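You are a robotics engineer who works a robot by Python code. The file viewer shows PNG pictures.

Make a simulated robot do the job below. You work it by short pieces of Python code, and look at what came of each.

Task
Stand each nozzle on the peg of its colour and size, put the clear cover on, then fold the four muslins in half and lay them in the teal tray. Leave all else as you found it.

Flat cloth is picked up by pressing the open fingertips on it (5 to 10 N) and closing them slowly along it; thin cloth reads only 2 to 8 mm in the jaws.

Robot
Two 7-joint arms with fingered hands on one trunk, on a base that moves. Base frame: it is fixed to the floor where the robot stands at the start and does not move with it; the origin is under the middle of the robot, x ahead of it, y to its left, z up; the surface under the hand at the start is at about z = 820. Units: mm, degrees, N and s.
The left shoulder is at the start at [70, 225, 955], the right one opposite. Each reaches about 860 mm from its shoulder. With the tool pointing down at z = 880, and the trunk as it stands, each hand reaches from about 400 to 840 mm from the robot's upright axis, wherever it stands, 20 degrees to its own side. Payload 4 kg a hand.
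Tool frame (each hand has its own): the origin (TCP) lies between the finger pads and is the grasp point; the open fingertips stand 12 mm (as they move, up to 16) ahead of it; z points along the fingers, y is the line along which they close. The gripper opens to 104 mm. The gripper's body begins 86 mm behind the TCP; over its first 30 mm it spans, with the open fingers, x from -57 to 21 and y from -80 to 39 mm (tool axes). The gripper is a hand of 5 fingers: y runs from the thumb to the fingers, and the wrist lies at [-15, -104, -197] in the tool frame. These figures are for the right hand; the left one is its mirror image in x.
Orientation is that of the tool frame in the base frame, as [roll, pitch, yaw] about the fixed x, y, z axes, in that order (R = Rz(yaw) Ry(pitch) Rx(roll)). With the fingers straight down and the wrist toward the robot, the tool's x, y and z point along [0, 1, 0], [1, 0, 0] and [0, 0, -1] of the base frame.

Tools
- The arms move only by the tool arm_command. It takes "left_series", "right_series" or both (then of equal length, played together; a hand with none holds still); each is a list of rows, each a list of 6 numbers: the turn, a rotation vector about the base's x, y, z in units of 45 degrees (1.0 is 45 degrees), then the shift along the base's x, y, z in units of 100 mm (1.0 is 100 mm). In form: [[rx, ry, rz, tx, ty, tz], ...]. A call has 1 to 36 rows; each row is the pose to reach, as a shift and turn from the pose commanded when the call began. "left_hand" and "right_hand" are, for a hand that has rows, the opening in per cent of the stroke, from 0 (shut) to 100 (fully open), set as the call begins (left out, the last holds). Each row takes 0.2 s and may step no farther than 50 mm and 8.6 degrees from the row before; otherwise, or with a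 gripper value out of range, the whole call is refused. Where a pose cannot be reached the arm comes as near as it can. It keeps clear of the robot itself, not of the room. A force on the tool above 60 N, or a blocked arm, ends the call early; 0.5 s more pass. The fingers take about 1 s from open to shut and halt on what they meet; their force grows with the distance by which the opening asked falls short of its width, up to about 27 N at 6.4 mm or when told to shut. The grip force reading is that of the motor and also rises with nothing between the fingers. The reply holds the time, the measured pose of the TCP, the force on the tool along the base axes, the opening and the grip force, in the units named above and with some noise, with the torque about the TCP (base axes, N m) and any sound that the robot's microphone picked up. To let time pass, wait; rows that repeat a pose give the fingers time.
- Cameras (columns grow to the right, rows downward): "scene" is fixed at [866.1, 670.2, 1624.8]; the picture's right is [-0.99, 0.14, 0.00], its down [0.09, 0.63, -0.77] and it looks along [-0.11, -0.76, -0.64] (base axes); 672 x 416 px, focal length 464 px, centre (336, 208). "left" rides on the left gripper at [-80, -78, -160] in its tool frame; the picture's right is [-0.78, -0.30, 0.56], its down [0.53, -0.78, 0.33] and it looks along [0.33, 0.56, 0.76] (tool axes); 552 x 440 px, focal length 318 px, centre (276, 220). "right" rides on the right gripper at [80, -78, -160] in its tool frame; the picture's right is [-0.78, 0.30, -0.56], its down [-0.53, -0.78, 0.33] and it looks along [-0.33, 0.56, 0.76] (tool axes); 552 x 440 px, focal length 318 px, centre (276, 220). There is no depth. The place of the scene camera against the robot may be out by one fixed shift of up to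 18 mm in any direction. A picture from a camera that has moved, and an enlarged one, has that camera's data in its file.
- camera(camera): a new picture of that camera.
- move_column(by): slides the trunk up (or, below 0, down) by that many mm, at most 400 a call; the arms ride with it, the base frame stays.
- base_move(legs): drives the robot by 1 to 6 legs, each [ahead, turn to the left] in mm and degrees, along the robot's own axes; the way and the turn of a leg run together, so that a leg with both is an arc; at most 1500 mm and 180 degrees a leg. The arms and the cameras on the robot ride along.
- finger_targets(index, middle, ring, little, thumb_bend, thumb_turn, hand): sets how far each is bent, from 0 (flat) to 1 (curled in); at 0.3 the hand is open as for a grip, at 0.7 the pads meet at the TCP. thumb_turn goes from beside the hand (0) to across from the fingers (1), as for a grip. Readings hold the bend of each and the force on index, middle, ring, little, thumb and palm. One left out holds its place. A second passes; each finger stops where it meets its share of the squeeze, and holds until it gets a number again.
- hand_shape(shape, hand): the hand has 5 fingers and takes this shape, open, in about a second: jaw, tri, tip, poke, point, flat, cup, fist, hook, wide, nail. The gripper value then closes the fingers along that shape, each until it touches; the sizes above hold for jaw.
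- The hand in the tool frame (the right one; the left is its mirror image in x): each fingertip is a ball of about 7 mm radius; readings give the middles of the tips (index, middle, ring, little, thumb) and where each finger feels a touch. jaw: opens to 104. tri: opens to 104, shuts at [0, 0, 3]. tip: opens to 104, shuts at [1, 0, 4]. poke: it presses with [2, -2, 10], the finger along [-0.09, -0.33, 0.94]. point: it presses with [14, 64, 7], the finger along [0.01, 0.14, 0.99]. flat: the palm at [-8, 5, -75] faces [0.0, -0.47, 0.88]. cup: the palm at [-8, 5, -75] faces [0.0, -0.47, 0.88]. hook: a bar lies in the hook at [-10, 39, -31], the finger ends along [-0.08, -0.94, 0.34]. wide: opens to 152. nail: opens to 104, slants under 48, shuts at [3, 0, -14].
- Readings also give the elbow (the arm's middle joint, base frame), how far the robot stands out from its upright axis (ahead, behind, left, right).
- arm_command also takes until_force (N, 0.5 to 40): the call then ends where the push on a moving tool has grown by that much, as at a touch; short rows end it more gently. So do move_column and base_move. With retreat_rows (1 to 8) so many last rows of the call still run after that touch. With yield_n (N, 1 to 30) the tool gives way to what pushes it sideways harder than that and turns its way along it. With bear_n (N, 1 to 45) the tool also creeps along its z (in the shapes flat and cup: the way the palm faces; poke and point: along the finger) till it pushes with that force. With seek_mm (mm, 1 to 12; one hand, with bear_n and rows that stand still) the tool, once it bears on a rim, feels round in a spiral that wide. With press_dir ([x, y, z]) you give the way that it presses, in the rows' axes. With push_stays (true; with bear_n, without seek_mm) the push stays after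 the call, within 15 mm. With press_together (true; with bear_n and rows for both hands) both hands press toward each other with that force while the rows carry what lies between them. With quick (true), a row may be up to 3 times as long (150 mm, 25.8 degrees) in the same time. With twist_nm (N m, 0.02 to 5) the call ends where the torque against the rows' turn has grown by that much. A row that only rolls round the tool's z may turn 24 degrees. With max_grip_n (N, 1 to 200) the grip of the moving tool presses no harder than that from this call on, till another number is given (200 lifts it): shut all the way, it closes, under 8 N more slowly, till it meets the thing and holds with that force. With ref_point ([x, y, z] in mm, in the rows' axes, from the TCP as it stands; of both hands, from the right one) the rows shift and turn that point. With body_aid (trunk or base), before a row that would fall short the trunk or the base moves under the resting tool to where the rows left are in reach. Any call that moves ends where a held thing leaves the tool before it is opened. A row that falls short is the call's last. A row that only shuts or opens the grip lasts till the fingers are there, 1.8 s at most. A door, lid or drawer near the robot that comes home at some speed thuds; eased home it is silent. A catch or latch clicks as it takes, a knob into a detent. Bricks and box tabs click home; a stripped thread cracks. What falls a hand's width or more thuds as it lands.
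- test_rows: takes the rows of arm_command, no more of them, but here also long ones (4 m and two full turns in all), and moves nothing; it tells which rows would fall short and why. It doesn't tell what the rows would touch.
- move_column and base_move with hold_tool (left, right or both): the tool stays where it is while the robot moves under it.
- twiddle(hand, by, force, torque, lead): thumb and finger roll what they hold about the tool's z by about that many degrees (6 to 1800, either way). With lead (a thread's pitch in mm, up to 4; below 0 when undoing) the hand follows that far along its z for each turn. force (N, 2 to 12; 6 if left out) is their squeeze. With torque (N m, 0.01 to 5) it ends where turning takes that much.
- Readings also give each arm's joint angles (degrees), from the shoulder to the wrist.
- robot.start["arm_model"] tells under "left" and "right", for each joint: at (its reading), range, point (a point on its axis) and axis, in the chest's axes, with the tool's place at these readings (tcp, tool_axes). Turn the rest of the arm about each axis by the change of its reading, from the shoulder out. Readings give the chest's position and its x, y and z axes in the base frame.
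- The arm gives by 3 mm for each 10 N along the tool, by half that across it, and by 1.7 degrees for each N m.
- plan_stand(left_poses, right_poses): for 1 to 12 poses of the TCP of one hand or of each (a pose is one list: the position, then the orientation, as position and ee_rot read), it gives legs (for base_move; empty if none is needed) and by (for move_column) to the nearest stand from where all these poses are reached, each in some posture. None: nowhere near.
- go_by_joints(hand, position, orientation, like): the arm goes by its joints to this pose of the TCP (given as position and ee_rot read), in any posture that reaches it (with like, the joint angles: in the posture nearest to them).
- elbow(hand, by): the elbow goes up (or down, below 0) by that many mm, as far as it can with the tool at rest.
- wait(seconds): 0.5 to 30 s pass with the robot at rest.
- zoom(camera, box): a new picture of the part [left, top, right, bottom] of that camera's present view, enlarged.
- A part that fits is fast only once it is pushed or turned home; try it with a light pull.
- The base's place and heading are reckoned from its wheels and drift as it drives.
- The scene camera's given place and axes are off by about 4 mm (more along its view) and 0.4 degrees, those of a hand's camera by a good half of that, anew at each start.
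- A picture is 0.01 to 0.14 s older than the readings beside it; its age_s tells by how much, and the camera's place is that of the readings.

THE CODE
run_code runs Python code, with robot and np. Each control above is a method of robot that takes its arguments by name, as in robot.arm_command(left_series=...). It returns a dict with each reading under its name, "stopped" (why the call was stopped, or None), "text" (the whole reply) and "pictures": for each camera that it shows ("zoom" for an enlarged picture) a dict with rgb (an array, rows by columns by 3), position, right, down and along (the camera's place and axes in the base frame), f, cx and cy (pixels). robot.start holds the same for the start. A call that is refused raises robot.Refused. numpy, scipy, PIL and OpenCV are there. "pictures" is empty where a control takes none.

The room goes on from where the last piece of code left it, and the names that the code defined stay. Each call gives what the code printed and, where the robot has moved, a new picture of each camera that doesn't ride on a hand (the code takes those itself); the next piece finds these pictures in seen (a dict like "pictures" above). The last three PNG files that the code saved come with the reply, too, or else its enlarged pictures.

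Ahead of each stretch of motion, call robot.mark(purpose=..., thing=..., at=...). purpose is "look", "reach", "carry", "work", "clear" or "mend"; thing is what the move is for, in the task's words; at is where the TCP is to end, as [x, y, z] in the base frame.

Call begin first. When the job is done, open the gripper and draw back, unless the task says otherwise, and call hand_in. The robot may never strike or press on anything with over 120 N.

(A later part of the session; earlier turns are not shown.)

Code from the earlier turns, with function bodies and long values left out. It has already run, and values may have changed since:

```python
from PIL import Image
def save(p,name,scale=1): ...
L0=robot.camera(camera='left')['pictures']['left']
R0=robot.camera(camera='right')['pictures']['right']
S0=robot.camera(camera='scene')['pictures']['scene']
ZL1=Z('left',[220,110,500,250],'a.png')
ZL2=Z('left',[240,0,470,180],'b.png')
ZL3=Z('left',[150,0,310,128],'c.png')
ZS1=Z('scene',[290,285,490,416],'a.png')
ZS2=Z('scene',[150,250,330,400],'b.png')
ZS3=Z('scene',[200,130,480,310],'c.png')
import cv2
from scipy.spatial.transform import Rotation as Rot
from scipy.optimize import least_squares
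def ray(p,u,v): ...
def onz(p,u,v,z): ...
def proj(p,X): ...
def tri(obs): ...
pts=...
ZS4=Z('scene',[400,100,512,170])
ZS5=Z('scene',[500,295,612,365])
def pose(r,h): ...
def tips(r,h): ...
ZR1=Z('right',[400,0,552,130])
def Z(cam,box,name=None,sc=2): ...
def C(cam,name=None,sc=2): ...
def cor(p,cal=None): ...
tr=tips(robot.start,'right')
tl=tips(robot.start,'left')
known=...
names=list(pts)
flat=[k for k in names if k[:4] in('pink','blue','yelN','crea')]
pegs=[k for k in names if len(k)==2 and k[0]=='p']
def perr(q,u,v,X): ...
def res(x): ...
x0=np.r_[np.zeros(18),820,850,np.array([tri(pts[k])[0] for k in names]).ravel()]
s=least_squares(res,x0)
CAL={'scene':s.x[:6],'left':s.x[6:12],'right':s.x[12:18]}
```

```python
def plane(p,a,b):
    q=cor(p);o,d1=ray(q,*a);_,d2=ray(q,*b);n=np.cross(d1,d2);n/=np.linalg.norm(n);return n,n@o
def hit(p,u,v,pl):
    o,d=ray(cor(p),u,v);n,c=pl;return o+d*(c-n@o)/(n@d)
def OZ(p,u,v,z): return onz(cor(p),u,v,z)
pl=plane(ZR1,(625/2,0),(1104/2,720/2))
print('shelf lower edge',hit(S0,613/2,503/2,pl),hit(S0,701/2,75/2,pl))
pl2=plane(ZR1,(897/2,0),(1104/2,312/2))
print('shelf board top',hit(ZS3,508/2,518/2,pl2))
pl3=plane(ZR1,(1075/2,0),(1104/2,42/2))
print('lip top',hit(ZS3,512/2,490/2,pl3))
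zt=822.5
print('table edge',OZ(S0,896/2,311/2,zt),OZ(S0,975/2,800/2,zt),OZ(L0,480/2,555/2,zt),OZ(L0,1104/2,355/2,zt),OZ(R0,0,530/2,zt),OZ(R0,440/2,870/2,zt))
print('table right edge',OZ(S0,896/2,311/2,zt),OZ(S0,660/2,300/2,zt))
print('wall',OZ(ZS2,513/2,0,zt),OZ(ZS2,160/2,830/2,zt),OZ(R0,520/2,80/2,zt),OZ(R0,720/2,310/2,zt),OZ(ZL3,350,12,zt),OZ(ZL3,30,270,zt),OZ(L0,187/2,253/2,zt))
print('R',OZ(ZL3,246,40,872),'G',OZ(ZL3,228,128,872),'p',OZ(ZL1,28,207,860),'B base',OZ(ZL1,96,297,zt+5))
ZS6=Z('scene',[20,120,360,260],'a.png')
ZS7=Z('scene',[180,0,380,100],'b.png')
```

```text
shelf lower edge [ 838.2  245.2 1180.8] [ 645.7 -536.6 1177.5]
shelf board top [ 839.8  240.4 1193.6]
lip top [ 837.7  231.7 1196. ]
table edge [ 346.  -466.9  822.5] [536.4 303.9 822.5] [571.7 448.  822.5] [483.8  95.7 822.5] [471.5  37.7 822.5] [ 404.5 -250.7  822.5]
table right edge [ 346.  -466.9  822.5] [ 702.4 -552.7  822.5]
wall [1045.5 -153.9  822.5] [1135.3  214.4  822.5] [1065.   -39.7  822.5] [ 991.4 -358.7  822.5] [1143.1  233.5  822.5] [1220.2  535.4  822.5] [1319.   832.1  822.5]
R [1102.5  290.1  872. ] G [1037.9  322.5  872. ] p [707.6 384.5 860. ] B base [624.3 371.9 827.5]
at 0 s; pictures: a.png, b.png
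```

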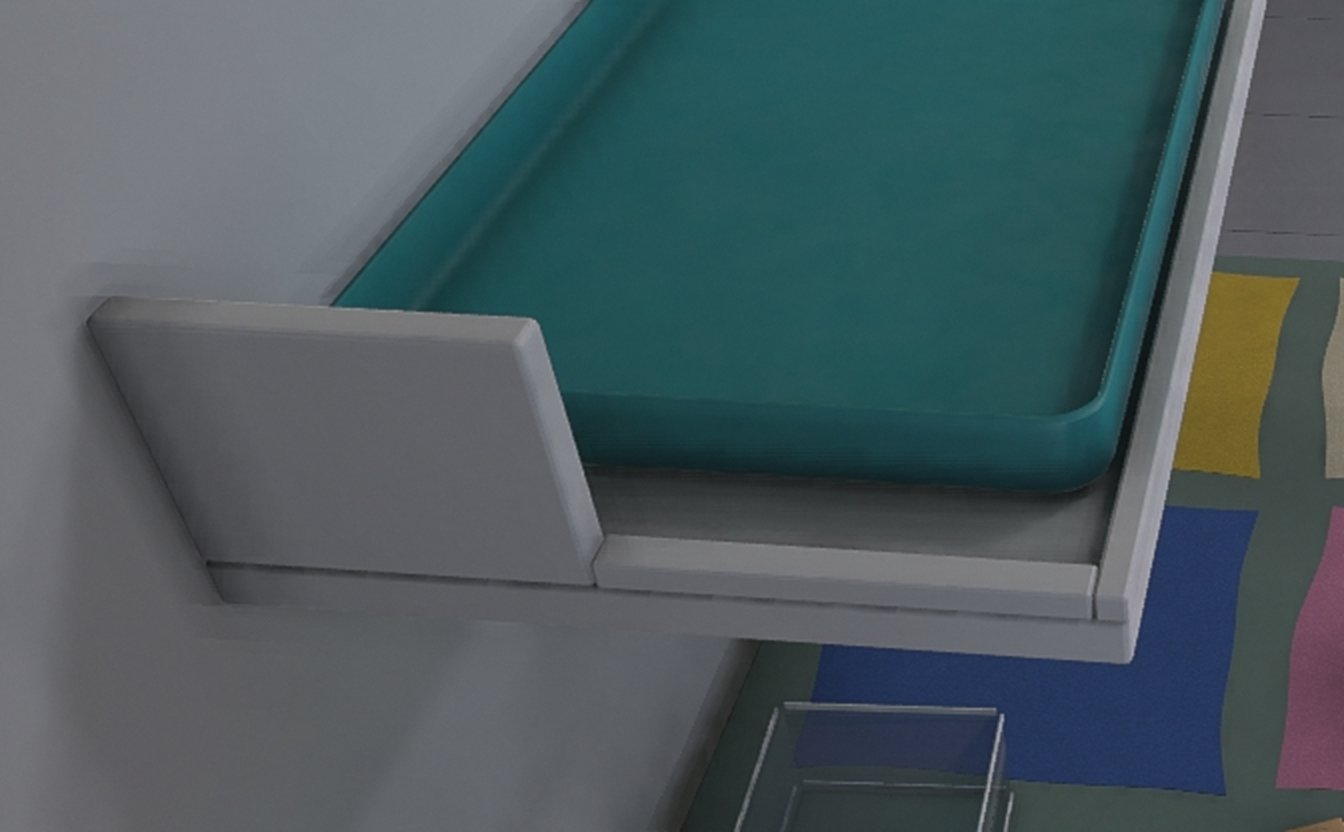

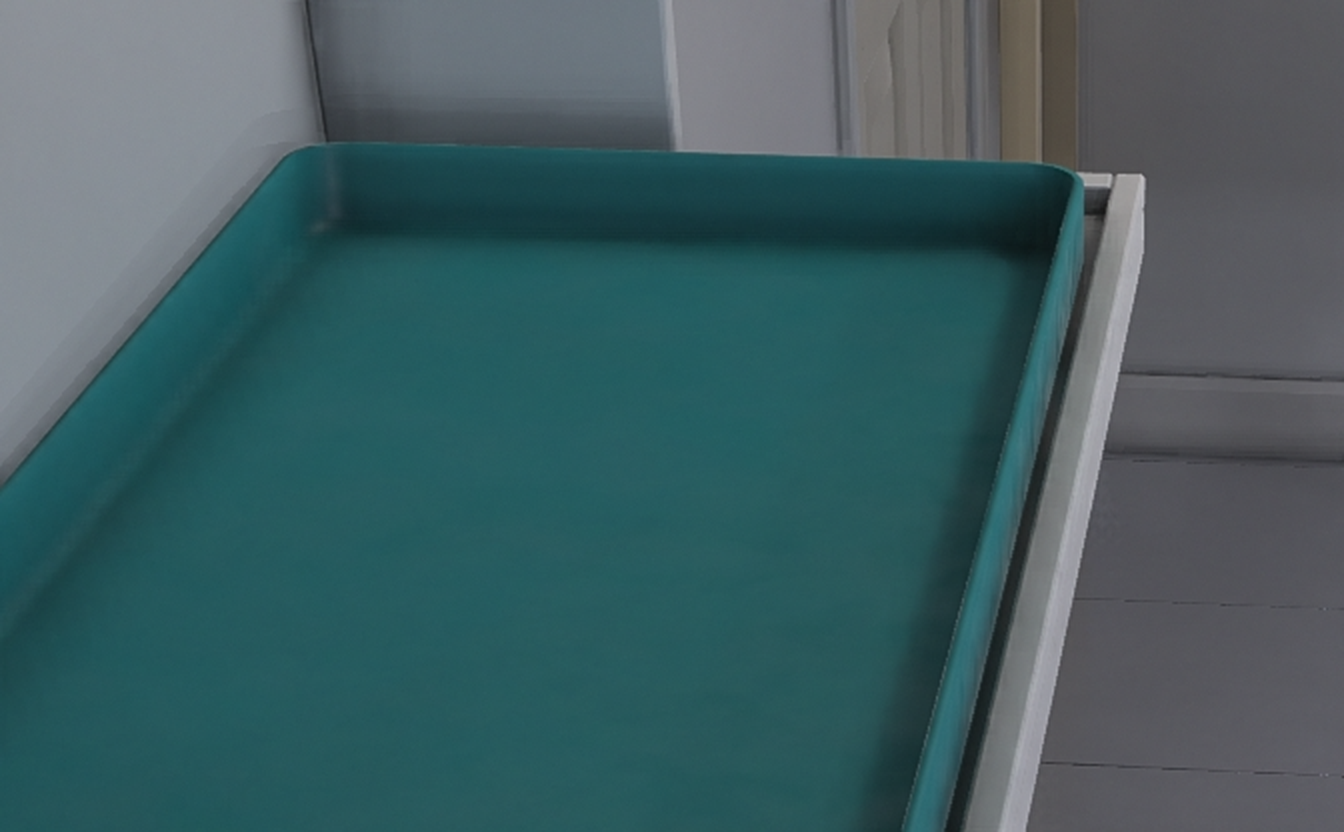

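```python
TH=np.radians(-13.86)
U=np.array([np.cos(TH),np.sin(TH),0]);V=np.array([-np.sin(TH),np.cos(TH),0]);Zv=np.array([0,0,1.])
def T(u,v,z): return U*u+V*v+Zv*z
def uv(X): X=np.asarray(X,float); return np.stack([X@U,X@V,X[...,2]],-1)
def ortho(p,z,ur,vr,s=1.0,grid=50):
    q=cor(p)
    us=np.arange(ur[1],ur[0],-1/s)-0.5/s;vs=np.arange(vr[1],vr[0],-1/s)-0.5/s
    vv,uu=np.meshgrid(vs,us)
    X=uu[...,None]*U+vv[...,None]*V+z*Zv
    m=proj(q,X).astype(np.float32)-0.5
    m[((X-q['position'])@q['along'])<1]=-10
    im=cv2.remap(np.asarray(p['rgb']).astype(np.uint8),m[...,0],m[...,1],cv2.INTER_CUBIC)
    if grid:
        ov=im.copy()
        for u in range(int(np.ceil(ur[0]/grid))*grid,int(ur[1]),grid):
            y=int((ur[1]-u)*s);cv2.line(ov,(0,y),(im.shape[1],y),(255,255,255),1)
        for v in range(int(np.ceil(vr[0]/grid))*grid,int(vr[1]),grid):
            x=int((vr[1]-v)*s);cv2.line(ov,(x,0),(x,im.shape[0]),(255,255,255),1)
        im=cv2.addWeighted(im,0.8,ov,0.2,0)
        for u in range(int(np.ceil(ur[0]/grid))*grid,int(ur[1]),grid):
            cv2.putText(im,str(u),(2,int((ur[1]-u)*s)-2),0,0.4,(255,255,0),1)
        for v in range(int(np.ceil(vr[0]/grid))*grid,int(vr[1]),grid):
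            cv2.putText(im,str(v),(int((vr[1]-v)*s)+2,12),0,0.4,(255,255,0),1)
    return im
def sv(im,n): Image.fromarray(im).save(n)
sv(ortho(L0,zt,(350,1100),(-450,1150),0.9),'a.png')
sv(ortho(R0,zt,(350,1100),(-450,550),1.2),'b.png')
sv(ortho(S0,1230,(700,1100),(-450,550),1.2),'c.png')
AM=robot.start['arm_model']
def fk(h,q):
    m=AM[h];Rm=np.eye(3);t=np.zeros(3);P=[];A=[]
    for i in range(7):
        a=np.array(m['axis'][i],float);a/=np.linalg.norm(a);p=np.array(m['point'][i],float)
        P.append(Rm@p+t);A.append(Rm@a)
        Ri=Rot.from_rotvec(a*np.radians(q[i]-m['at'][i])).as_matrix()
        t=Rm@(p-Ri@p)+t;Rm=Rm@Ri
    return Rm@np.array(m['tcp'])+t,Rm@np.array(m['tool_axes']).T,np.array(P),np.array(A)
print(fk('left',AM['left']['at']))
```

```text
(array([445.1, 296.4,  52. ]), array([[ 0.,  1.,  0.],
       [ 1., -0.,  0.],
       [ 0.,  0., -1.]]), array([[ 69.8, 154.9,   0.1],
       [ 69.8, 224.9,   0.1],
       [121.1, 309.6,   1.3],
       [250.9, 500.8,  20. ],
       [289. , 448.9,  98.1],
       [340.6, 311.3, 249.3],
       [373.7, 311.3, 205.3]]), array([[ 0. , -1. , -0. ],
       [-0. , -0. ,  1. ],
       [-0.5, -0.9, -0. ],
       [ 0.7, -0.4, -0.6],
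       [-0.2,  0.7, -0.7],
       [-0.6, -0.7, -0.4],
       [-0.6,  0. ,  0.8]]))
at 0 s; pictures: a.png, b.png, c.png
```

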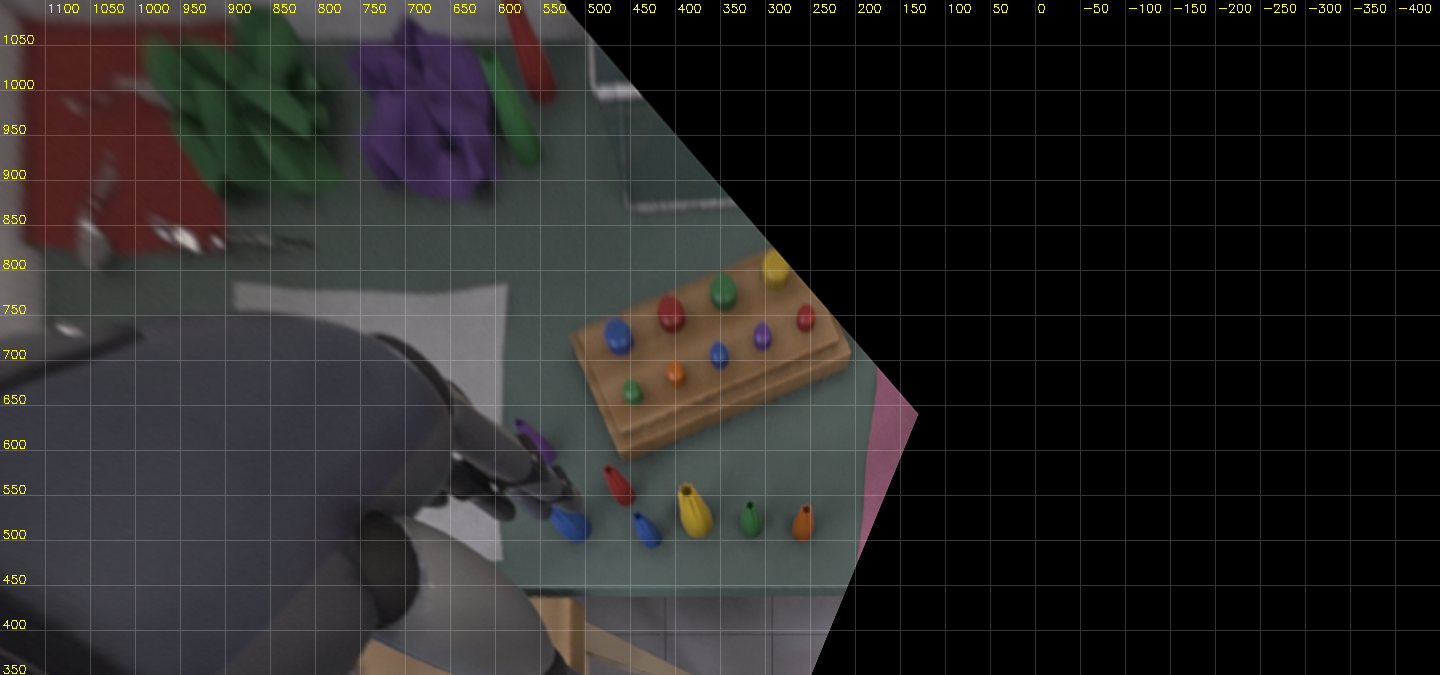

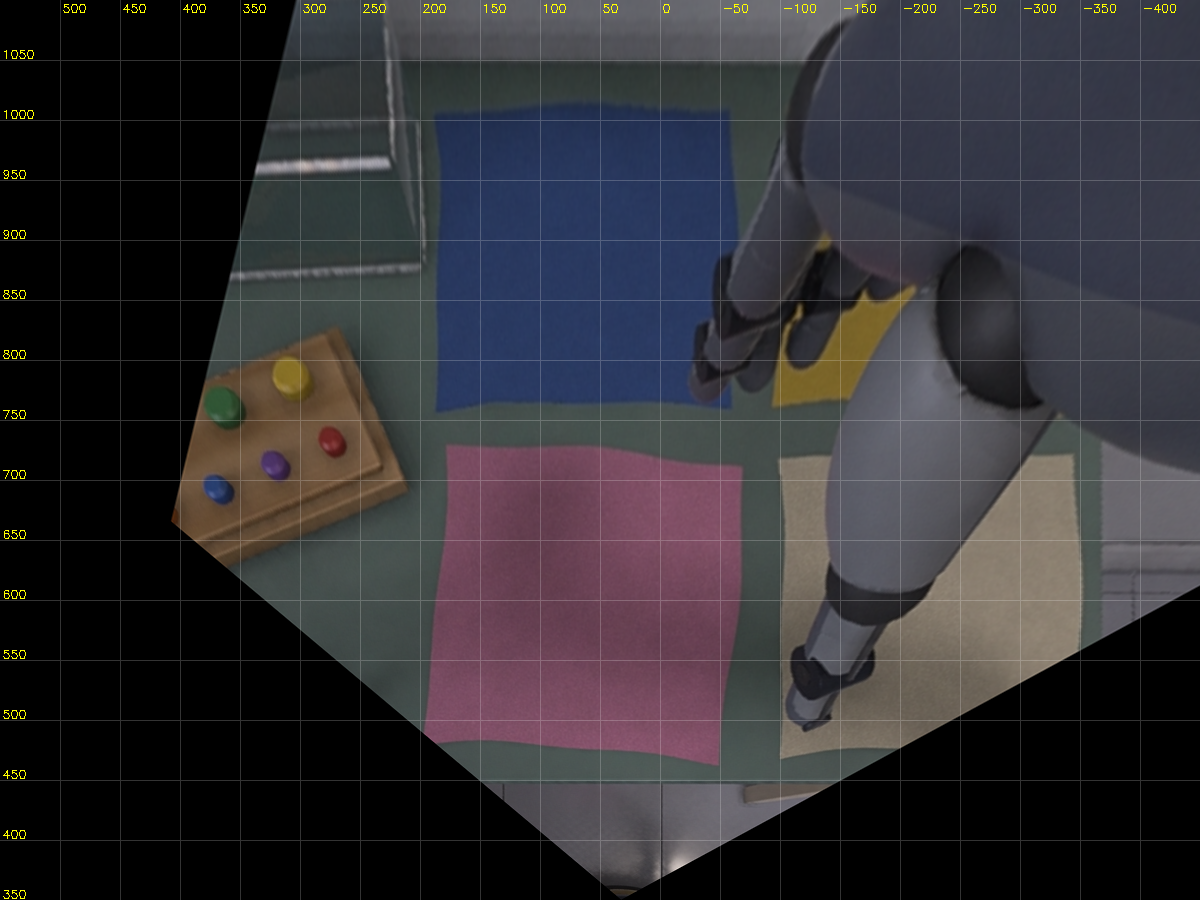

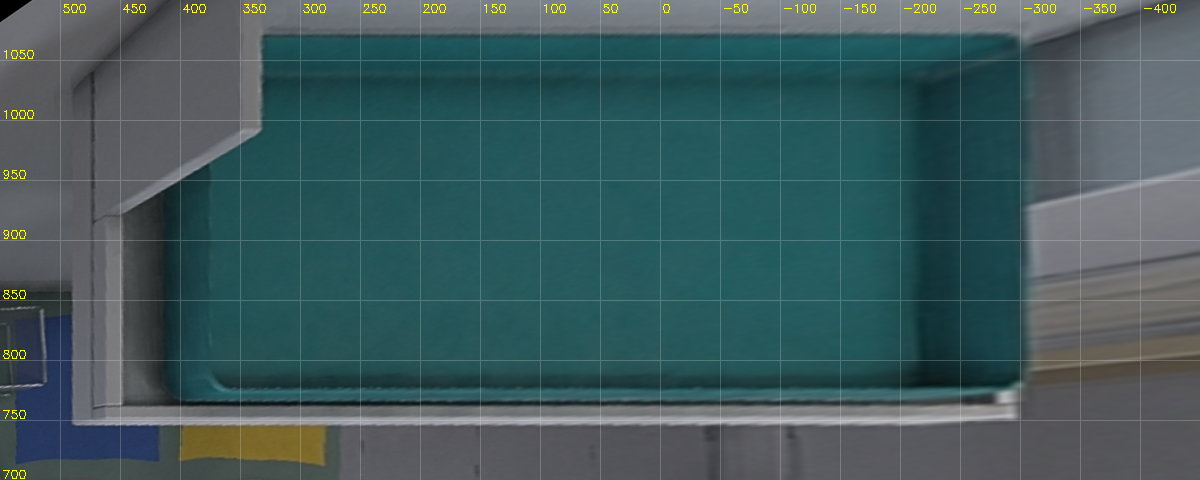

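```python
print('shelf low corner at wall',uv(OZ(ZS6,222/2,601/2,1180)),'front',uv(OZ(ZS6,1130/2,663/2,1180)))
plu=(U,755.)
for nm,a in dict(low1=(625,0),low2=(1104,720),top1=(897,0),top2=(1104,312),lip=(1075,0)).items(): print(nm,uv(hit(ZR1,a[0]/2,a[1]/2,plu)))
plv=(V,uv(OZ(ZS6,1130/2,663/2,1180))[1])
for nm,a in dict(btop=(1128,620),lip=(1128,597),brk=(520,345),brkw=(88,322),btopw=(208,563)).items(): print(nm,uv(hit(ZS6,a[0]/2,a[1]/2,plv)))
for z in (1198,1225,1230,1235,1240):
    print(z,'tray rim',uv(OZ(ZS6,1000/2,414/2,z)),uv(OZ(ZS6,1150/2,200/2,z)),uv(OZ(ZS6,450/2,160/2,z)),uv(OZ(ZS7,700/2,153/2,z)),'bottom',uv(OZ(ZS6,1000/2,490/2,z)),uv(OZ(ZS7,700/2,243/2,z)))
def ZA(cam,X,ref,name=None,k=6,sc=2):
    u,v=proj(cor(ref),X);w,h=(672,416) if cam=='scene' else (552,440)
    bw,bh=w/k,h/k
    l=min(max(u-bw/2,0),w-bw);t=min(max(v-bh/2,0),h-bh)
    return Z(cam,[l,t,l+bw,t+bh],name,sc)
P0={k:tri([(cor(p),u,v) for p,u,v in pts[k]])[0] for k in names}
a=ZA('left',P0['nY']-[0,0,25],L0,'a.png')
b=ZA('scene',P0['nY']-[0,0,25],S0,'b.png')
c=ZA('left',np.array([1070,305,850]),L0,'c.png')
```

```text
shelf low corner at wall [1072.3  439.3 1180. ] front [ 755.8  439.9 1180. ]
low1 [ 755.    18.3 1179.1]
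low2 [ 755.   -90.7 1178.7]
top1 [ 755.    -1.1 1197.9]
top2 [ 755.   -44.8 1198.3]
lip [ 755.   -12.9 1209.3]
btop [ 755.6  439.9 1199.7]
lip [ 755.1  439.9 1210. ]
brk [ 934.4  439.9 1297.1]
brkw [1070.6  439.9 1296.8]
btopw [1070.   439.9 1198.4]
1198 tray rim [ 819.7  332.8 1198. ] [ 785.3  174.5 1198. ] [1106.4  168.6 1198. ] [ 939.1 -405.1 1198. ] bottom [ 810.8  376.6 1198. ] [ 920.3 -303.1 1198. ]
1225 tray rim [ 810.2  367.5 1225. ] [ 778.   219.5 1225. ] [1078.2  214.  1225. ] [ 921.8 -322.4 1225. ] bottom [ 801.9  408.4 1225. ] [ 904.2 -227.  1225. ]
1230 tray rim [ 808.5  373.9 1230. ] [ 776.7  227.9 1230. ] [1073.   222.4 1230. ] [ 918.6 -307.  1230. ] bottom [ 800.2  414.3 1230. ] [ 901.2 -212.9 1230. ]
1235 tray rim [ 806.7  380.4 1235. ] [ 775.3  236.2 1235. ] [1067.7  230.8 1235. ] [ 915.4 -291.7 1235. ] bottom [ 798.6  420.2 1235. ] [ 898.2 -198.8 1235. ]
1240 tray rim [ 804.9  386.8 1240. ] [ 774.   244.6 1240. ] [1062.5  239.2 1240. ] [ 912.2 -276.4 1240. ] bottom [ 796.9  426.1 1240. ] [ 895.3 -184.7 1240. ]
at 0 s; pictures: a.png, b.png, c.png
```

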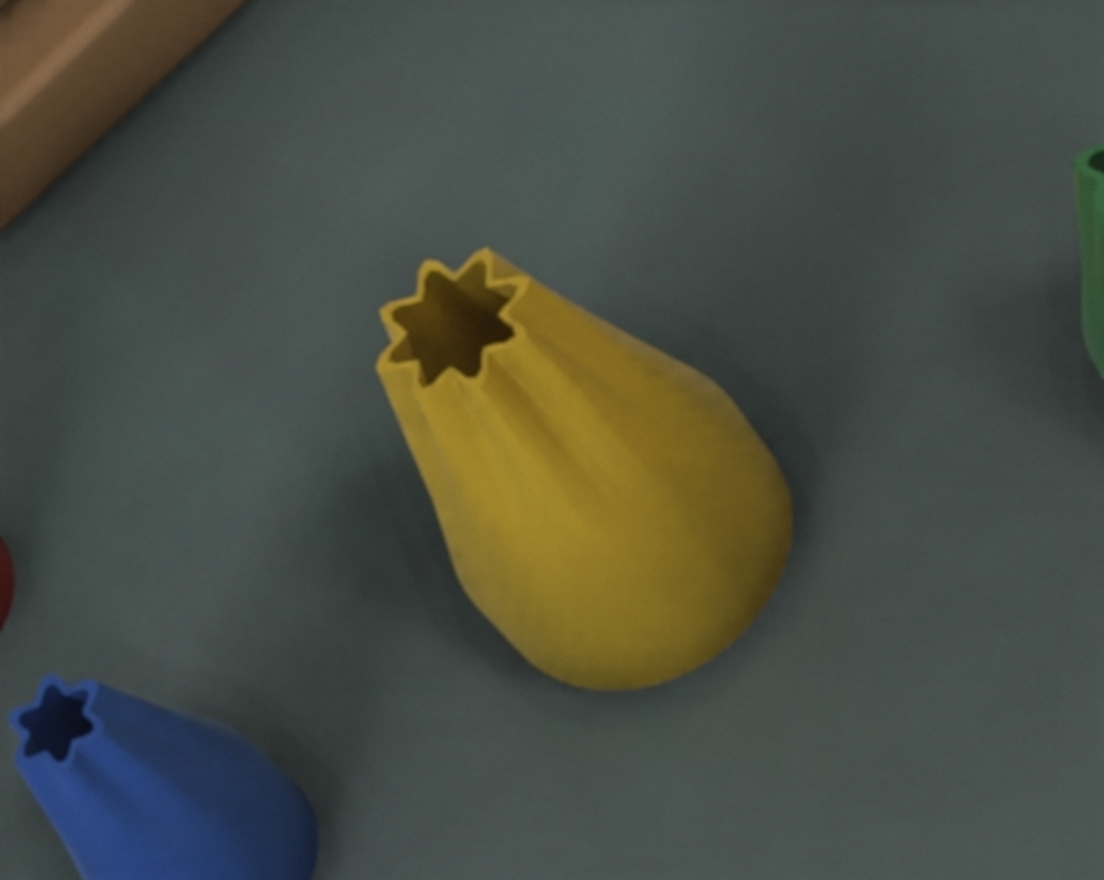

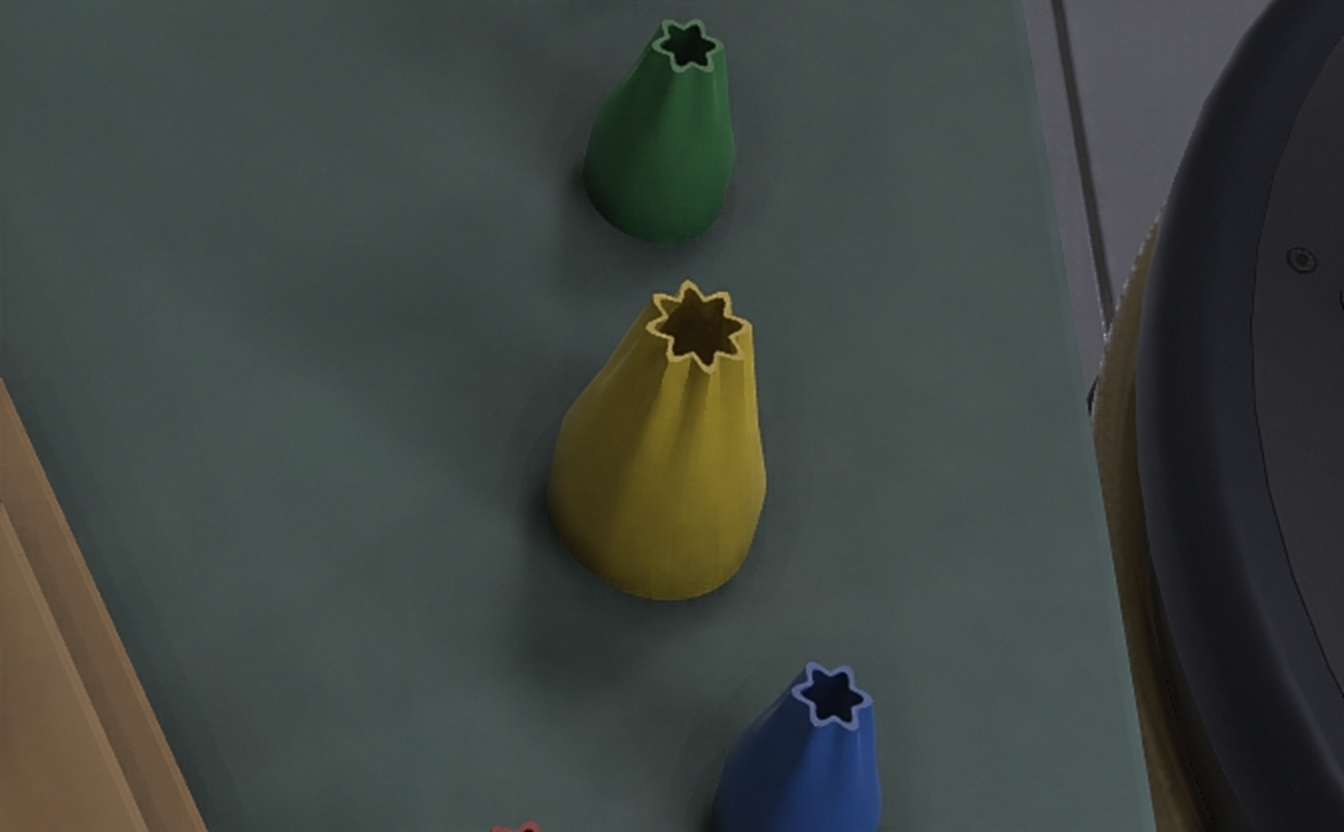

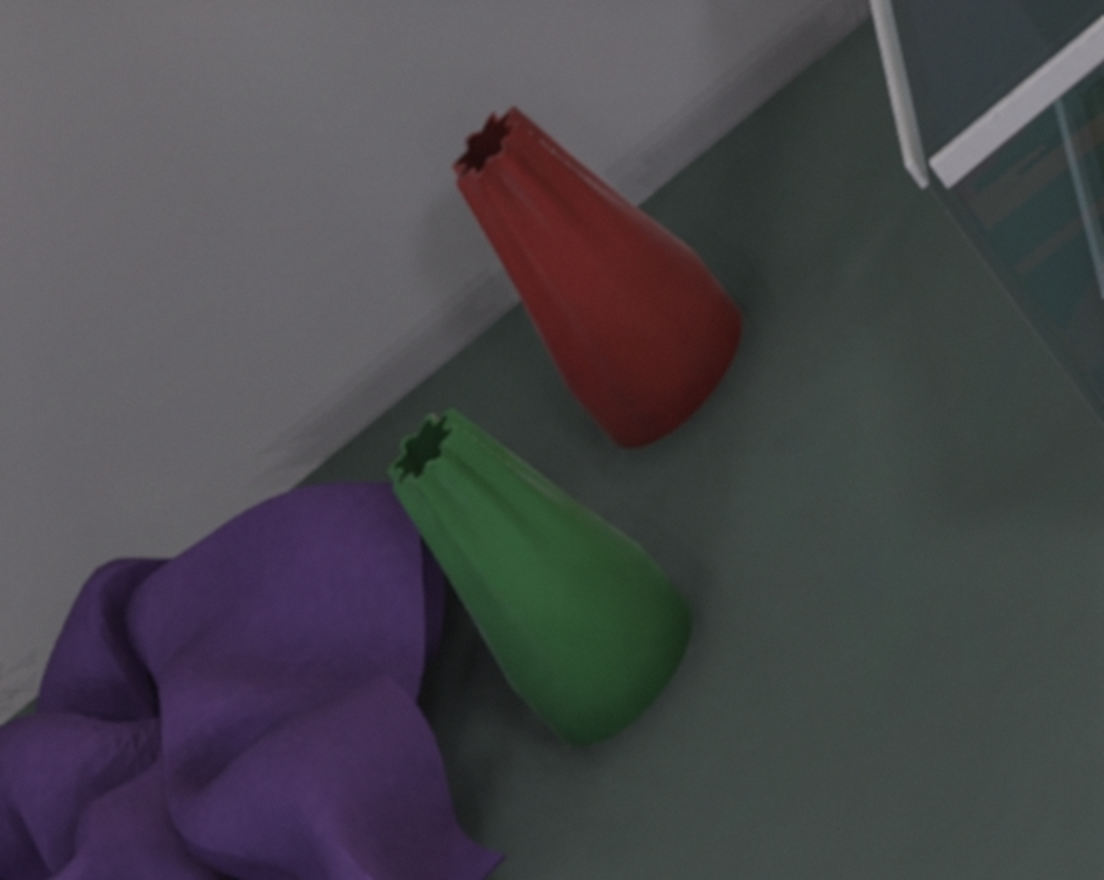

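```python
ANG=np.linspace(0,2*np.pi,48,endpoint=False);DIRS=np.c_[np.cos(ANG),np.sin(ANG)]
CA=np.linspace(0,2*np.pi,90,endpoint=False);CIRC=np.c_[np.cos(CA),np.sin(CA),0*CA]
def rings(X,prof,Rm=np.eye(3)): return np.concatenate([np.asarray(X)+(CIRC*r+[0,0,h])@Rm.T for h,r in prof])
def seg(p,pts3,grow=14):
    q=cor(p);im=cv2.GaussianBlur(np.asarray(p['rgb']).astype(np.float32),(0,0),0.8)
    ch=im/(im.sum(2,keepdims=True)+15)
    hull=cv2.convexHull(proj(q,pts3).astype(np.float32))
    m=np.zeros(im.shape[:2],np.uint8);cv2.fillConvexPoly(m,np.round(hull-0.5).astype(np.int32),1)
    k=lambda n:cv2.getStructuringElement(cv2.MORPH_ELLIPSE,(2*n+1,2*n+1))
    sz=np.sqrt(m.sum());g=max(4,int(sz*0.16))
    inn=cv2.erode(m,k(g));out=cv2.dilate(m,k(g));ring=cv2.dilate(m,k(g+5))-out
    f=np.median(ch[inn>0],0);b=np.median(ch[ring>0],0)
    t=((ch-b)@(f-b))/((f-b)@(f-b))
    mk=((t>0.45)&(out>0)).astype(np.uint8);mk=cv2.morphologyEx(mk,cv2.MORPH_OPEN,k(2))
    n,lab=cv2.connectedComponents(mk);l=np.bincount(lab[(inn>0)&(mk>0)]).argmax();mk=lab==l
    yy,xx=np.nonzero(mk);P=np.c_[xx,yy]+0.5
    return (P@DIRS.T).max(0)+0.4,mk
def supp(q,pts3): return (proj(q,pts3)@DIRS.T).max(0)
PROF={'ns':[(0,12),(10,12),(38,5.5)],'nL':[(0,16),(13,16),(50,7.5)],'ps':[(-11,8.7),(-2.5,8.7),(0,6.2)],'pL':[(-11,13),(-2.5,13),(0,10.5)]}
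def kind(k): return k[0]+('L' if k[1].isupper() else 's')
OBJ={k:P0[k].copy() for k in names if len(k)==2}
for k in OBJ:
    if k[0]=='n': OBJ[k][2]=zt
OBJ['nR']=np.array([1102.5,290,zt]);OBJ['nG']=np.array([1038,322.5,zt])
OBS=[]
def mid(k): return OBJ[k]+[0,0,(20 if k[0]=='n' else -5)]
for k in OBJ:
    for cam,ref in (('scene',S0),('left',L0),('right',R0)):
        px=proj(cor(ref),rings(OBJ[k],PROF[kind(k)]));h,w=ref['rgb'].shape[:2]
        if px.min()<1 or px[:,0].max()>w-1 or px[:,1].max()>h-1: continue
        if cam=='right' and k[0]=='n': continue
        p=ZA(cam,mid(k),ref);sp,mk=seg(p,rings(OBJ[k],PROF[kind(k)]));OBS.append((k,p,sp,mk))
def sheet(obs,name):
    tl=[]
    for k,p,sp,mk in obs:
        im=np.asarray(p['rgb']).astype(np.uint8).copy()
        cs,_=cv2.findContours(mk.astype(np.uint8),cv2.RETR_EXTERNAL,cv2.CHAIN_APPROX_NONE);cv2.drawContours(im,cs,-1,(255,255,255),1)
        x,y,w,h=cv2.boundingRect(mk.astype(np.uint8));s=max(w,h)+30
        t=cv2.getRectSubPix(im,(s,s),(x+w/2,y+h/2));t=cv2.resize(t,(180,180),interpolation=cv2.INTER_AREA);cv2.putText(t,k+' '+p['cam'],(2,12),0,0.45,(255,255,0),1);tl.append(t)
    while len(tl)%8: tl.append(np.zeros((180,180,3),np.uint8))
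    sv(np.vstack([np.hstack(tl[i:i+8]) for i in range(0,len(tl),8)]),name)
sheet(OBS,'a.png')
```

```text
at 0 s; pictures: a.png
```

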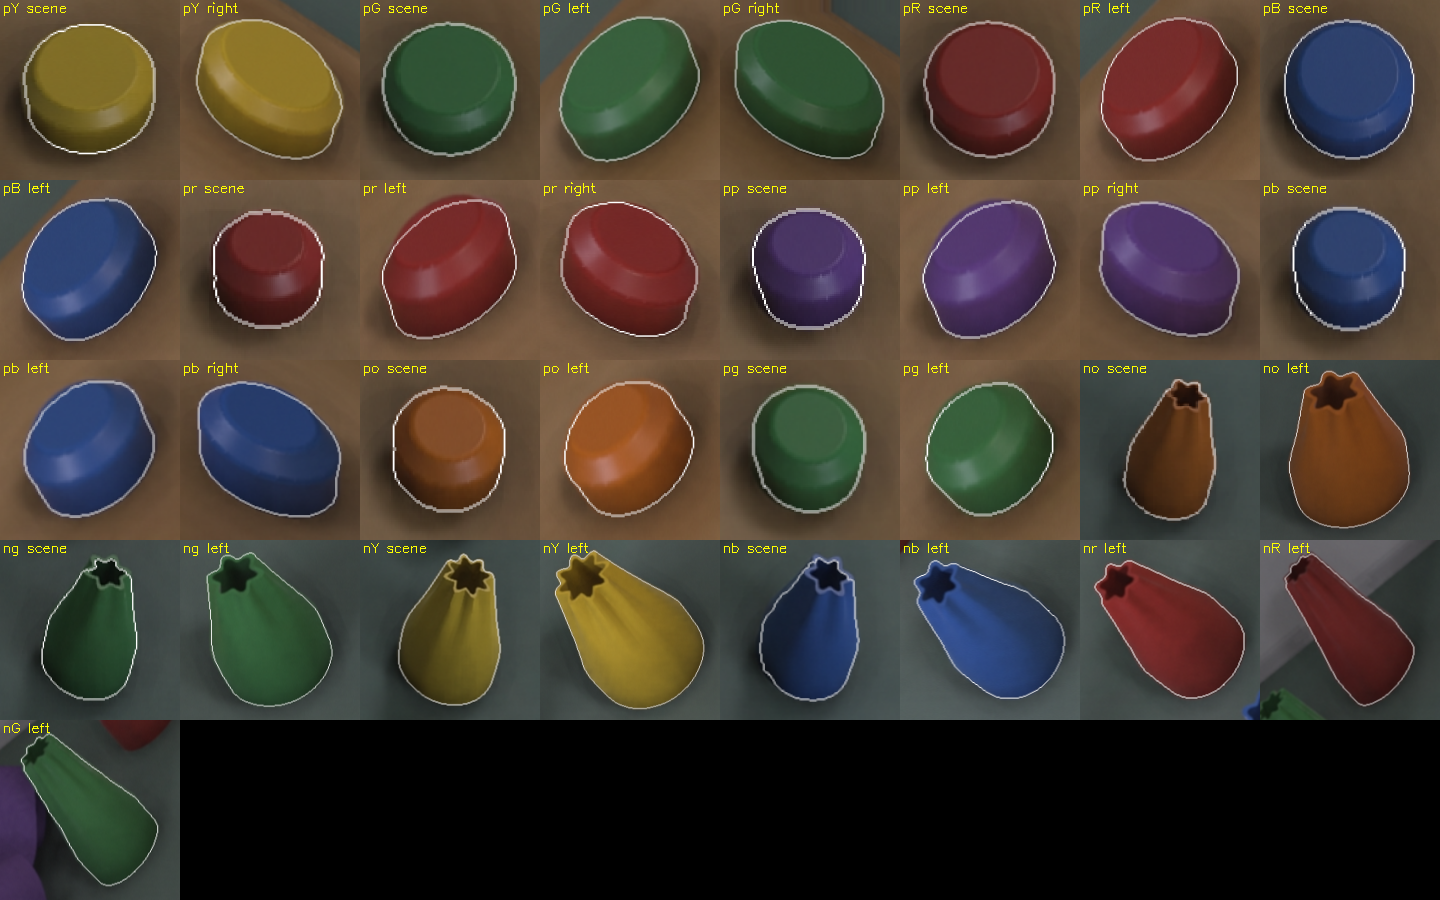

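```python
keys=list(OBJ)
def mkprof(g):
    return {'ns':[(0,g[0]),(g[1],g[0]),(g[2],g[3])],'nL':[(0,g[4]),(g[5],g[4]),(g[6],g[7])],
            'ps':[(-g[8],g[9]),(-g[10],g[9]),(0,g[9]-g[11])],'pL':[(-g[8],g[12]),(-g[10],g[12]),(0,g[12]-g[11])]}
g0=np.array([12,10,38,5.5,16,13,50,7.5,11,8.7,2.5,2.5,13])
fl=[k for k in flat]
def unpack(x):
    cal={'scene':x[:6],'left':x[6:12],'right':x[12:18]};z_t,z_p=x[18:20];g=x[20:33]
    xy=x[33:33+2*len(keys)].reshape(-1,2);fx=x[33+2*len(keys):].reshape(-1,2)
    return cal,z_t,z_p,g,{k:np.r_[a,z_t if k[0]=='n' else z_p] for k,a in zip(keys,xy)},fx
def res2(x):
    cal,z_t,z_p,g,O,fx=unpack(x);pr=mkprof(g);r=[]
    for k,p,sp,mk in OBS:
        q=cor(p,cal);d=(O[k]-q['position'])@q['along']
        r.append((supp(q,rings(O[k],pr[kind(k)]))-sp)*d/q['f']/1.2)
    for k,a in zip(fl,fx):
        for p,u,v in pts[k]: r.append(perr(cor(p,cal),u,v,np.r_[a,z_t+1])/1.2)
    for p,u,v,X in known: r.append(perr(cor(p,cal),u,v,X)/1.0)
    r+=[x[:3]/12,x[3:6]/0.3,x[6:9]/1.5,x[9:12]/0.2,x[12:15]/1.5,x[15:18]/0.2]
    return np.concatenate(r)
x=np.r_[CAL['scene'],CAL['left'],CAL['right'],zt,854.4,g0,np.array([OBJ[k][:2] for k in keys]).ravel(),np.array([P0[k][:2] for k in fl]).ravel()]
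for it in range(2):
    s=least_squares(res2,x,max_nfev=12);x=s.x
    CAL,zt,zp,g,OBJ,_=unpack(x);PROF=mkprof(g)
    OBS=[(k,p,*seg(p,rings(OBJ[k],PROF[kind(k)]))) for k,p,_,_ in OBS]
    print(s.cost,len(s.fun),np.round(x[:20],2).tolist(),g)
for k in keys: print(k,OBJ[k],uv(OBJ[k]))
```

```text
32.96219103369207 1652 [4.77, 11.48, -0.05, -0.13, 0.01, 0.25, 0.83, -0.66, 2.31, 0.1, 0.14, 0.03, -1.12, 1.04, -3.49, -0.08, -0.19, -0.04, 821.17, 855.69] [11.4 10.7 37.3  5.5 15.8 11.8 49.4  7.9 10.1  9.3  2.8  2.4 13.8]
30.032116984517433 1652 [4.9, 11.41, -0.11, -0.13, -0.0, 0.26, 0.97, -0.76, 2.25, 0.11, 0.08, 0.05, -1.07, 0.99, -3.62, -0.06, -0.19, -0.03, 821.4, 856.85] [11.3 10.7 37.3  5.5 15.8 11.9 49.5  7.9 11.   9.3  3.6  3.  13.7]
pY [804.5  99.  856.9] [757.3 288.9 856.9]
pG [795.7 156.  856.9] [735.1 342.1 856.9]
pR [786.5 213.  856.9] [712.6 395.3 856.9]
pB [777.5 270.1 856.9] [690.1 448.5 856.9]
pr [750.   81.2 856.9] [708.7 258.5 856.9]
pp [742.5 128.4 856.9] [690.1 302.5 856.9]
pb [735.  175.6 856.9] [671.6 346.6 856.9]
po [727.4 222.8 856.9] [652.8 390.6 856.9]
pg [719.9 270.  856.9] [634.2 434.6 856.9]
no [556.5 129.6 821.4] [509.3 259.2 821.4]
ng [574.1 183.1 821.4] [513.5 315.3 821.4]
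nY [593.4 239.2 821.4] [518.8 374.4 821.4]
nb [590.  293.4 821.4] [502.5 426.2 821.4]
nr [642.  310.3 821.4] [549.  455.  821.4]
nR [1099.8  290.5  821.4] [998.2 545.5 821.4]
nG [1036.9  322.6  821.4] [929.4 561.5 821.4]
at 0 s; pictures: none, as the robot has not moved
```

```python
from scipy.spatial.transform import Slerp
def RD(yaw=0,pitch=0,roll=0):
    # tool down, tool y along heading yaw (deg from base x); pitch>0: fingers point ahead; roll>0: fingers point to the left
    R0_=np.array([[0,1,0],[1,0,0],[0,0,-1.]]).T
    return Rot.from_euler('z',yaw,degrees=True).as_matrix()@Rot.from_euler('x',roll,degrees=True).as_matrix()@Rot.from_euler('y',-pitch,degrees=True).as_matrix()@R0_
LAST=dict(robot.start)
CMD={'left':(np.array([445.1,296.0,1006.8]),RD()),'right':(np.array([492.6,-126.6,1062.5]),RD())}
def row(h,p,Rm):
    p0,R0_=CMD[h];return list(np.r_[Rot.from_matrix(Rm@R0_.T).as_rotvec()/np.radians(45),(np.asarray(p)-p0)/100])
def test(h,poses):
    r=robot.test_rows(**{h+'_series':[row(h,*p) for p in poses]});print(r['text']);return r
ps=[]
for k in 'o','g','r','b','Y':
    n=OBJ['n'+k];p=OBJ['p'+k]
    test('left',[(n+[0,0,80],RD(9)),(n+[0,0,18],RD(9)),(n+[0,0,100],RD(9)),(p+[0,0,60],RD(9)),(p+[0,0,7],RD(9))])
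```

```text
every row is in reach
left fingertips at the last pose, as now bent (base frame): [[786.0, 226.0, 861.0], [784.0, 243.0, 860.0], [782.0, 260.0, 864.0], [777.0, 275.0, 883.0], [669.0, 214.0, 862.0]]
every row is in reach
left fingertips at the last pose, as now bent (base frame): [[778.0, 274.0, 861.0], [777.0, 291.0, 860.0], [775.0, 307.0, 864.0], [770.0, 322.0, 883.0], [662.0, 261.0, 862.0]]
every row is in reach
left fingertips at the last pose, as now bent (base frame): [[808.0, 85.0, 861.0], [807.0, 102.0, 860.0], [805.0, 119.0, 864.0], [800.0, 133.0, 883.0], [692.0, 72.0, 862.0]]
every row is in reach
left fingertips at the last pose, as now bent (base frame): [[793.0, 179.0, 861.0], [792.0, 196.0, 860.0], [790.0, 213.0, 864.0], [785.0, 227.0, 883.0], [677.0, 167.0, 862.0]]
left hand would fall short: row 4, 5 (row 4: the arm is stretched; short by 23.0 mm and 0.0 degrees; the last pose is in reach with the trunk moved by 100.0 mm; with body_aid the robot looks for a place from which the rows are in reach)
left fingertips at the last pose, as now bent (base frame): [[863.0, 103.0, 861.0], [861.0, 120.0, 860.0], [860.0, 136.0, 864.0], [854.0, 151.0, 883.0], [746.0, 90.0, 862.0]]
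at 0 s; pictures: scene
```

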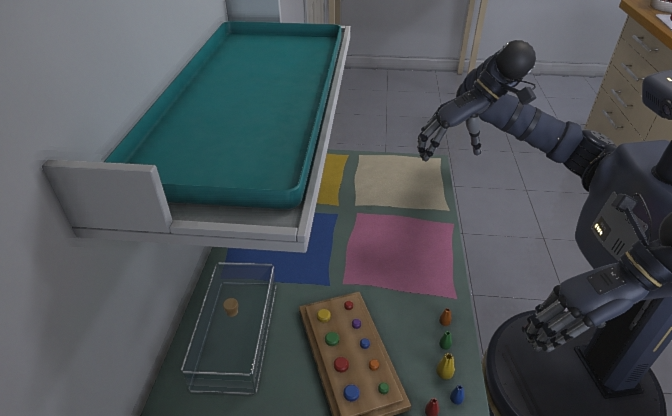

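```python
def path(start,wps,vmax=44,wmax=7.6,acc=22,rad=25,vend=None,minrows=2):
    """rows through waypoints (pos,R) with rounded corners and eased ends"""
    W=[start]+list(wps);P=np.array([w[0] for w in W],float);Rs=Rot.from_matrix(np.array([w[1] for w in W]))
    L=np.array([max(np.linalg.norm(P[i+1]-P[i]),np.degrees((Rs[i+1]*Rs[i].inv()).magnitude())*vmax/wmax,1e-3) for i in range(len(W)-1)])
    S=np.r_[0,np.cumsum(L)];tot=S[-1];sl=Slerp(S,Rs)
    def pos(s):
        for i in range(1,len(W)-1):
            r=min(rad,L[i-1]*0.5,L[i]*0.5)
            if abs(s-S[i])<r:
                a=P[i]+(P[i-1]-P[i])*r/L[i-1];b=P[i]+(P[i+1]-P[i])*r/L[i];t=(s-S[i]+r)/(2*r)
                return (1-t)**2*a+2*t*(1-t)*P[i]+t*t*b
        return np.array([np.interp(s,S,P[:,j]) for j in range(3)])
    ve=vend if vend else acc*0.4
    for n in range(minrows,400):
        i=np.arange(n);st=np.minimum(np.minimum(acc*(i+0.7),ve+acc*0.7*(n-1-i)),vmax)
        if st.sum()>=tot: break
    ss=np.minimum(np.cumsum(st)/st.sum()*tot,tot)
    return [(pos(s),sl(s).as_matrix()) for s in ss]
def brief(r,hs):
    for h in hs:
        print(h,'t',r['clock'],'stop:',r['stopped'],'pos',np.array(r[h+'_position']),'uv',uv(r[h+'_position'])[:2],'rot',r[h+'_ee_rot'],'F',r[h+'_ft_force'],'open',r[h+'_opening'],'ff',r[h+'_finger forces'],'chest z',r['chest position'][2])
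    for k in r:
        if 'sound' in k or 'heard' in k: print(k,r[k])
def upd(r):
    global LAST;LAST=r;return r
def play(left=None,right=None,lh=None,rh=None,quiet=False,**kw):
    seq={h:s for h,s in (('left',left),('right',right)) if s}
    n=max(len(s) for s in seq.values())
    seq={h:list(s)+[s[-1]]*(n-len(s)) for h,s in seq.items()}
    nch=int(np.ceil(n/36));sz=int(np.ceil(n/nch))
    for i in range(0,n,sz):
        a={h+'_series':[row(h,*p) for p in s[i:i+sz]] for h,s in seq.items()}
        if lh is not None and i==0: a['left_hand']=float(lh)
        if rh is not None and i==0: a['right_hand']=float(rh)
        r=upd(robot.arm_command(**a,**kw))
        for h,s in seq.items():
            CMD[h]=s[min(i+sz,n)-1]
            m=pose(r,h)
            if r['stopped'] or 'bear_n' in kw or 'yield_n' in kw: CMD[h]=m
            elif np.linalg.norm(m[0]-CMD[h][0])>3: print('!! off by',h,m[0]-CMD[h][0])
        if r['stopped']: break
    if not quiet: brief(r,seq)
    return r
def go(h,wps,hand=None,pk={},**kw):
    return play(**{h:path(CMD[h],wps,**pk),('lh' if h=='left' else 'rh'):hand},**kw)
def mark(purpose,thing,at): robot.mark(purpose=purpose,thing=thing,at=[float(a) for a in at])
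n=OBJ['no']
mark('reach','orange nozzle',n+[0,0,18])
r=upd(robot.hand_shape(shape='tri',hand='left'));print(r['left_fingertips'],r['left_bend'])
r=go('left',[(n+[-10,15,115],RD(9)),(n+[0,0,68],RD(9))],hand=38)
print(r['text'])
a=C('left','a.png');b=ZA('scene',n+[0,0,70],S0,'b.png',k=3)
```

```text
[[-7.4, 58.0, 2.6], [9.5, 59.0, 4.3], [24.8, -8.0, -49.6], [35.9, -8.4, -54.9], [-0.7, -58.8, 1.4]] [0.31, 0.3, 0.92, 0.92, 0.3, 0.97]
left t 3.1 stop: None pos [554.5 131.2 889.8] uv [506.9 260.2] rot [-180.0, 0.0, 99.1] F [0.7, 0.4, 0.1] open 40.2 ff [0.0, 0.0, 0.0, 0.0, 0.0, 0.0] chest z 954.4
clock: 3.1
left_position: [554.5, 131.2, 889.8]
left_ee_rot: [-180.0, 0.0, 99.1]
left_ft_force: [0.7, 0.4, 0.1]
left_ft_torque: [-0.02, -0.02, 0.03]
left_opening: 40.2
left_grip_force: 0.0
left_shape: tri
left_bend: [0.55, 0.55, 0.95, 0.97, 0.54, 1.0]
left_finger forces: [0.0, 0.0, 0.0, 0.0, 0.0, 0.0]
left_fingertips: [[-7.2, 27.2, 4.0], [9.5, 27.4, 2.5], [24.9, -7.1, -54.3], [36.7, -7.4, -61.7], [-0.1, -27.7, 3.3]]
left_joint angles: [96.7, 36.5, -74.2, 106.7, 64.4, -98.8, 73.2]
left_elbow: [344.4, 404.8, 991.1]
right_position: [492.7, -126.8, 1061.9]
right_ee_rot: [179.9, 0.1, 90.0]
right_ft_force: [0.0, -0.7, -0.6]
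right_ft_torque: [0.01, 0.01, -0.02]
right_opening: 103.5
right_grip_force: 0.0
right_shape: jaw
right_bend: [0.3, 0.3, 0.3, 0.3, 0.3, 0.97]
right_finger forces: [0.1, 0.1, 0.1, 0.1, 0.0, 0.1]
right_fingertips: [[5.9, 57.9, 2.9], [-11.0, 59.5, 4.3], [-27.7, 58.9, 0.3], [-42.9, 56.9, -18.3], [0.6, -59.4, 1.3]]
right_joint angles: [110.0, 30.4, -57.2, 98.2, 77.6, -115.2, 60.7]
right_elbow: [344.3, -377.2, 1065.0]
left joints allow a turn about the tool's z of: [160.0, -130.0]
trunk travel left (down, up): [-450.0, 490.0]
robot x, y, heading: [-2.4, -3.3, 0.1]
stands out: [619.0, 270.0, 476.0, 456.0]
chest position: [-0.4, 0.4, 954.4]
chest axes: [[1.0, 0.0, -0.0001], [0.0, 1.0, -0.0001], [0.0001, 0.0001, 1.0]]
at 3 s; pictures: scene, a.png, b.png
```

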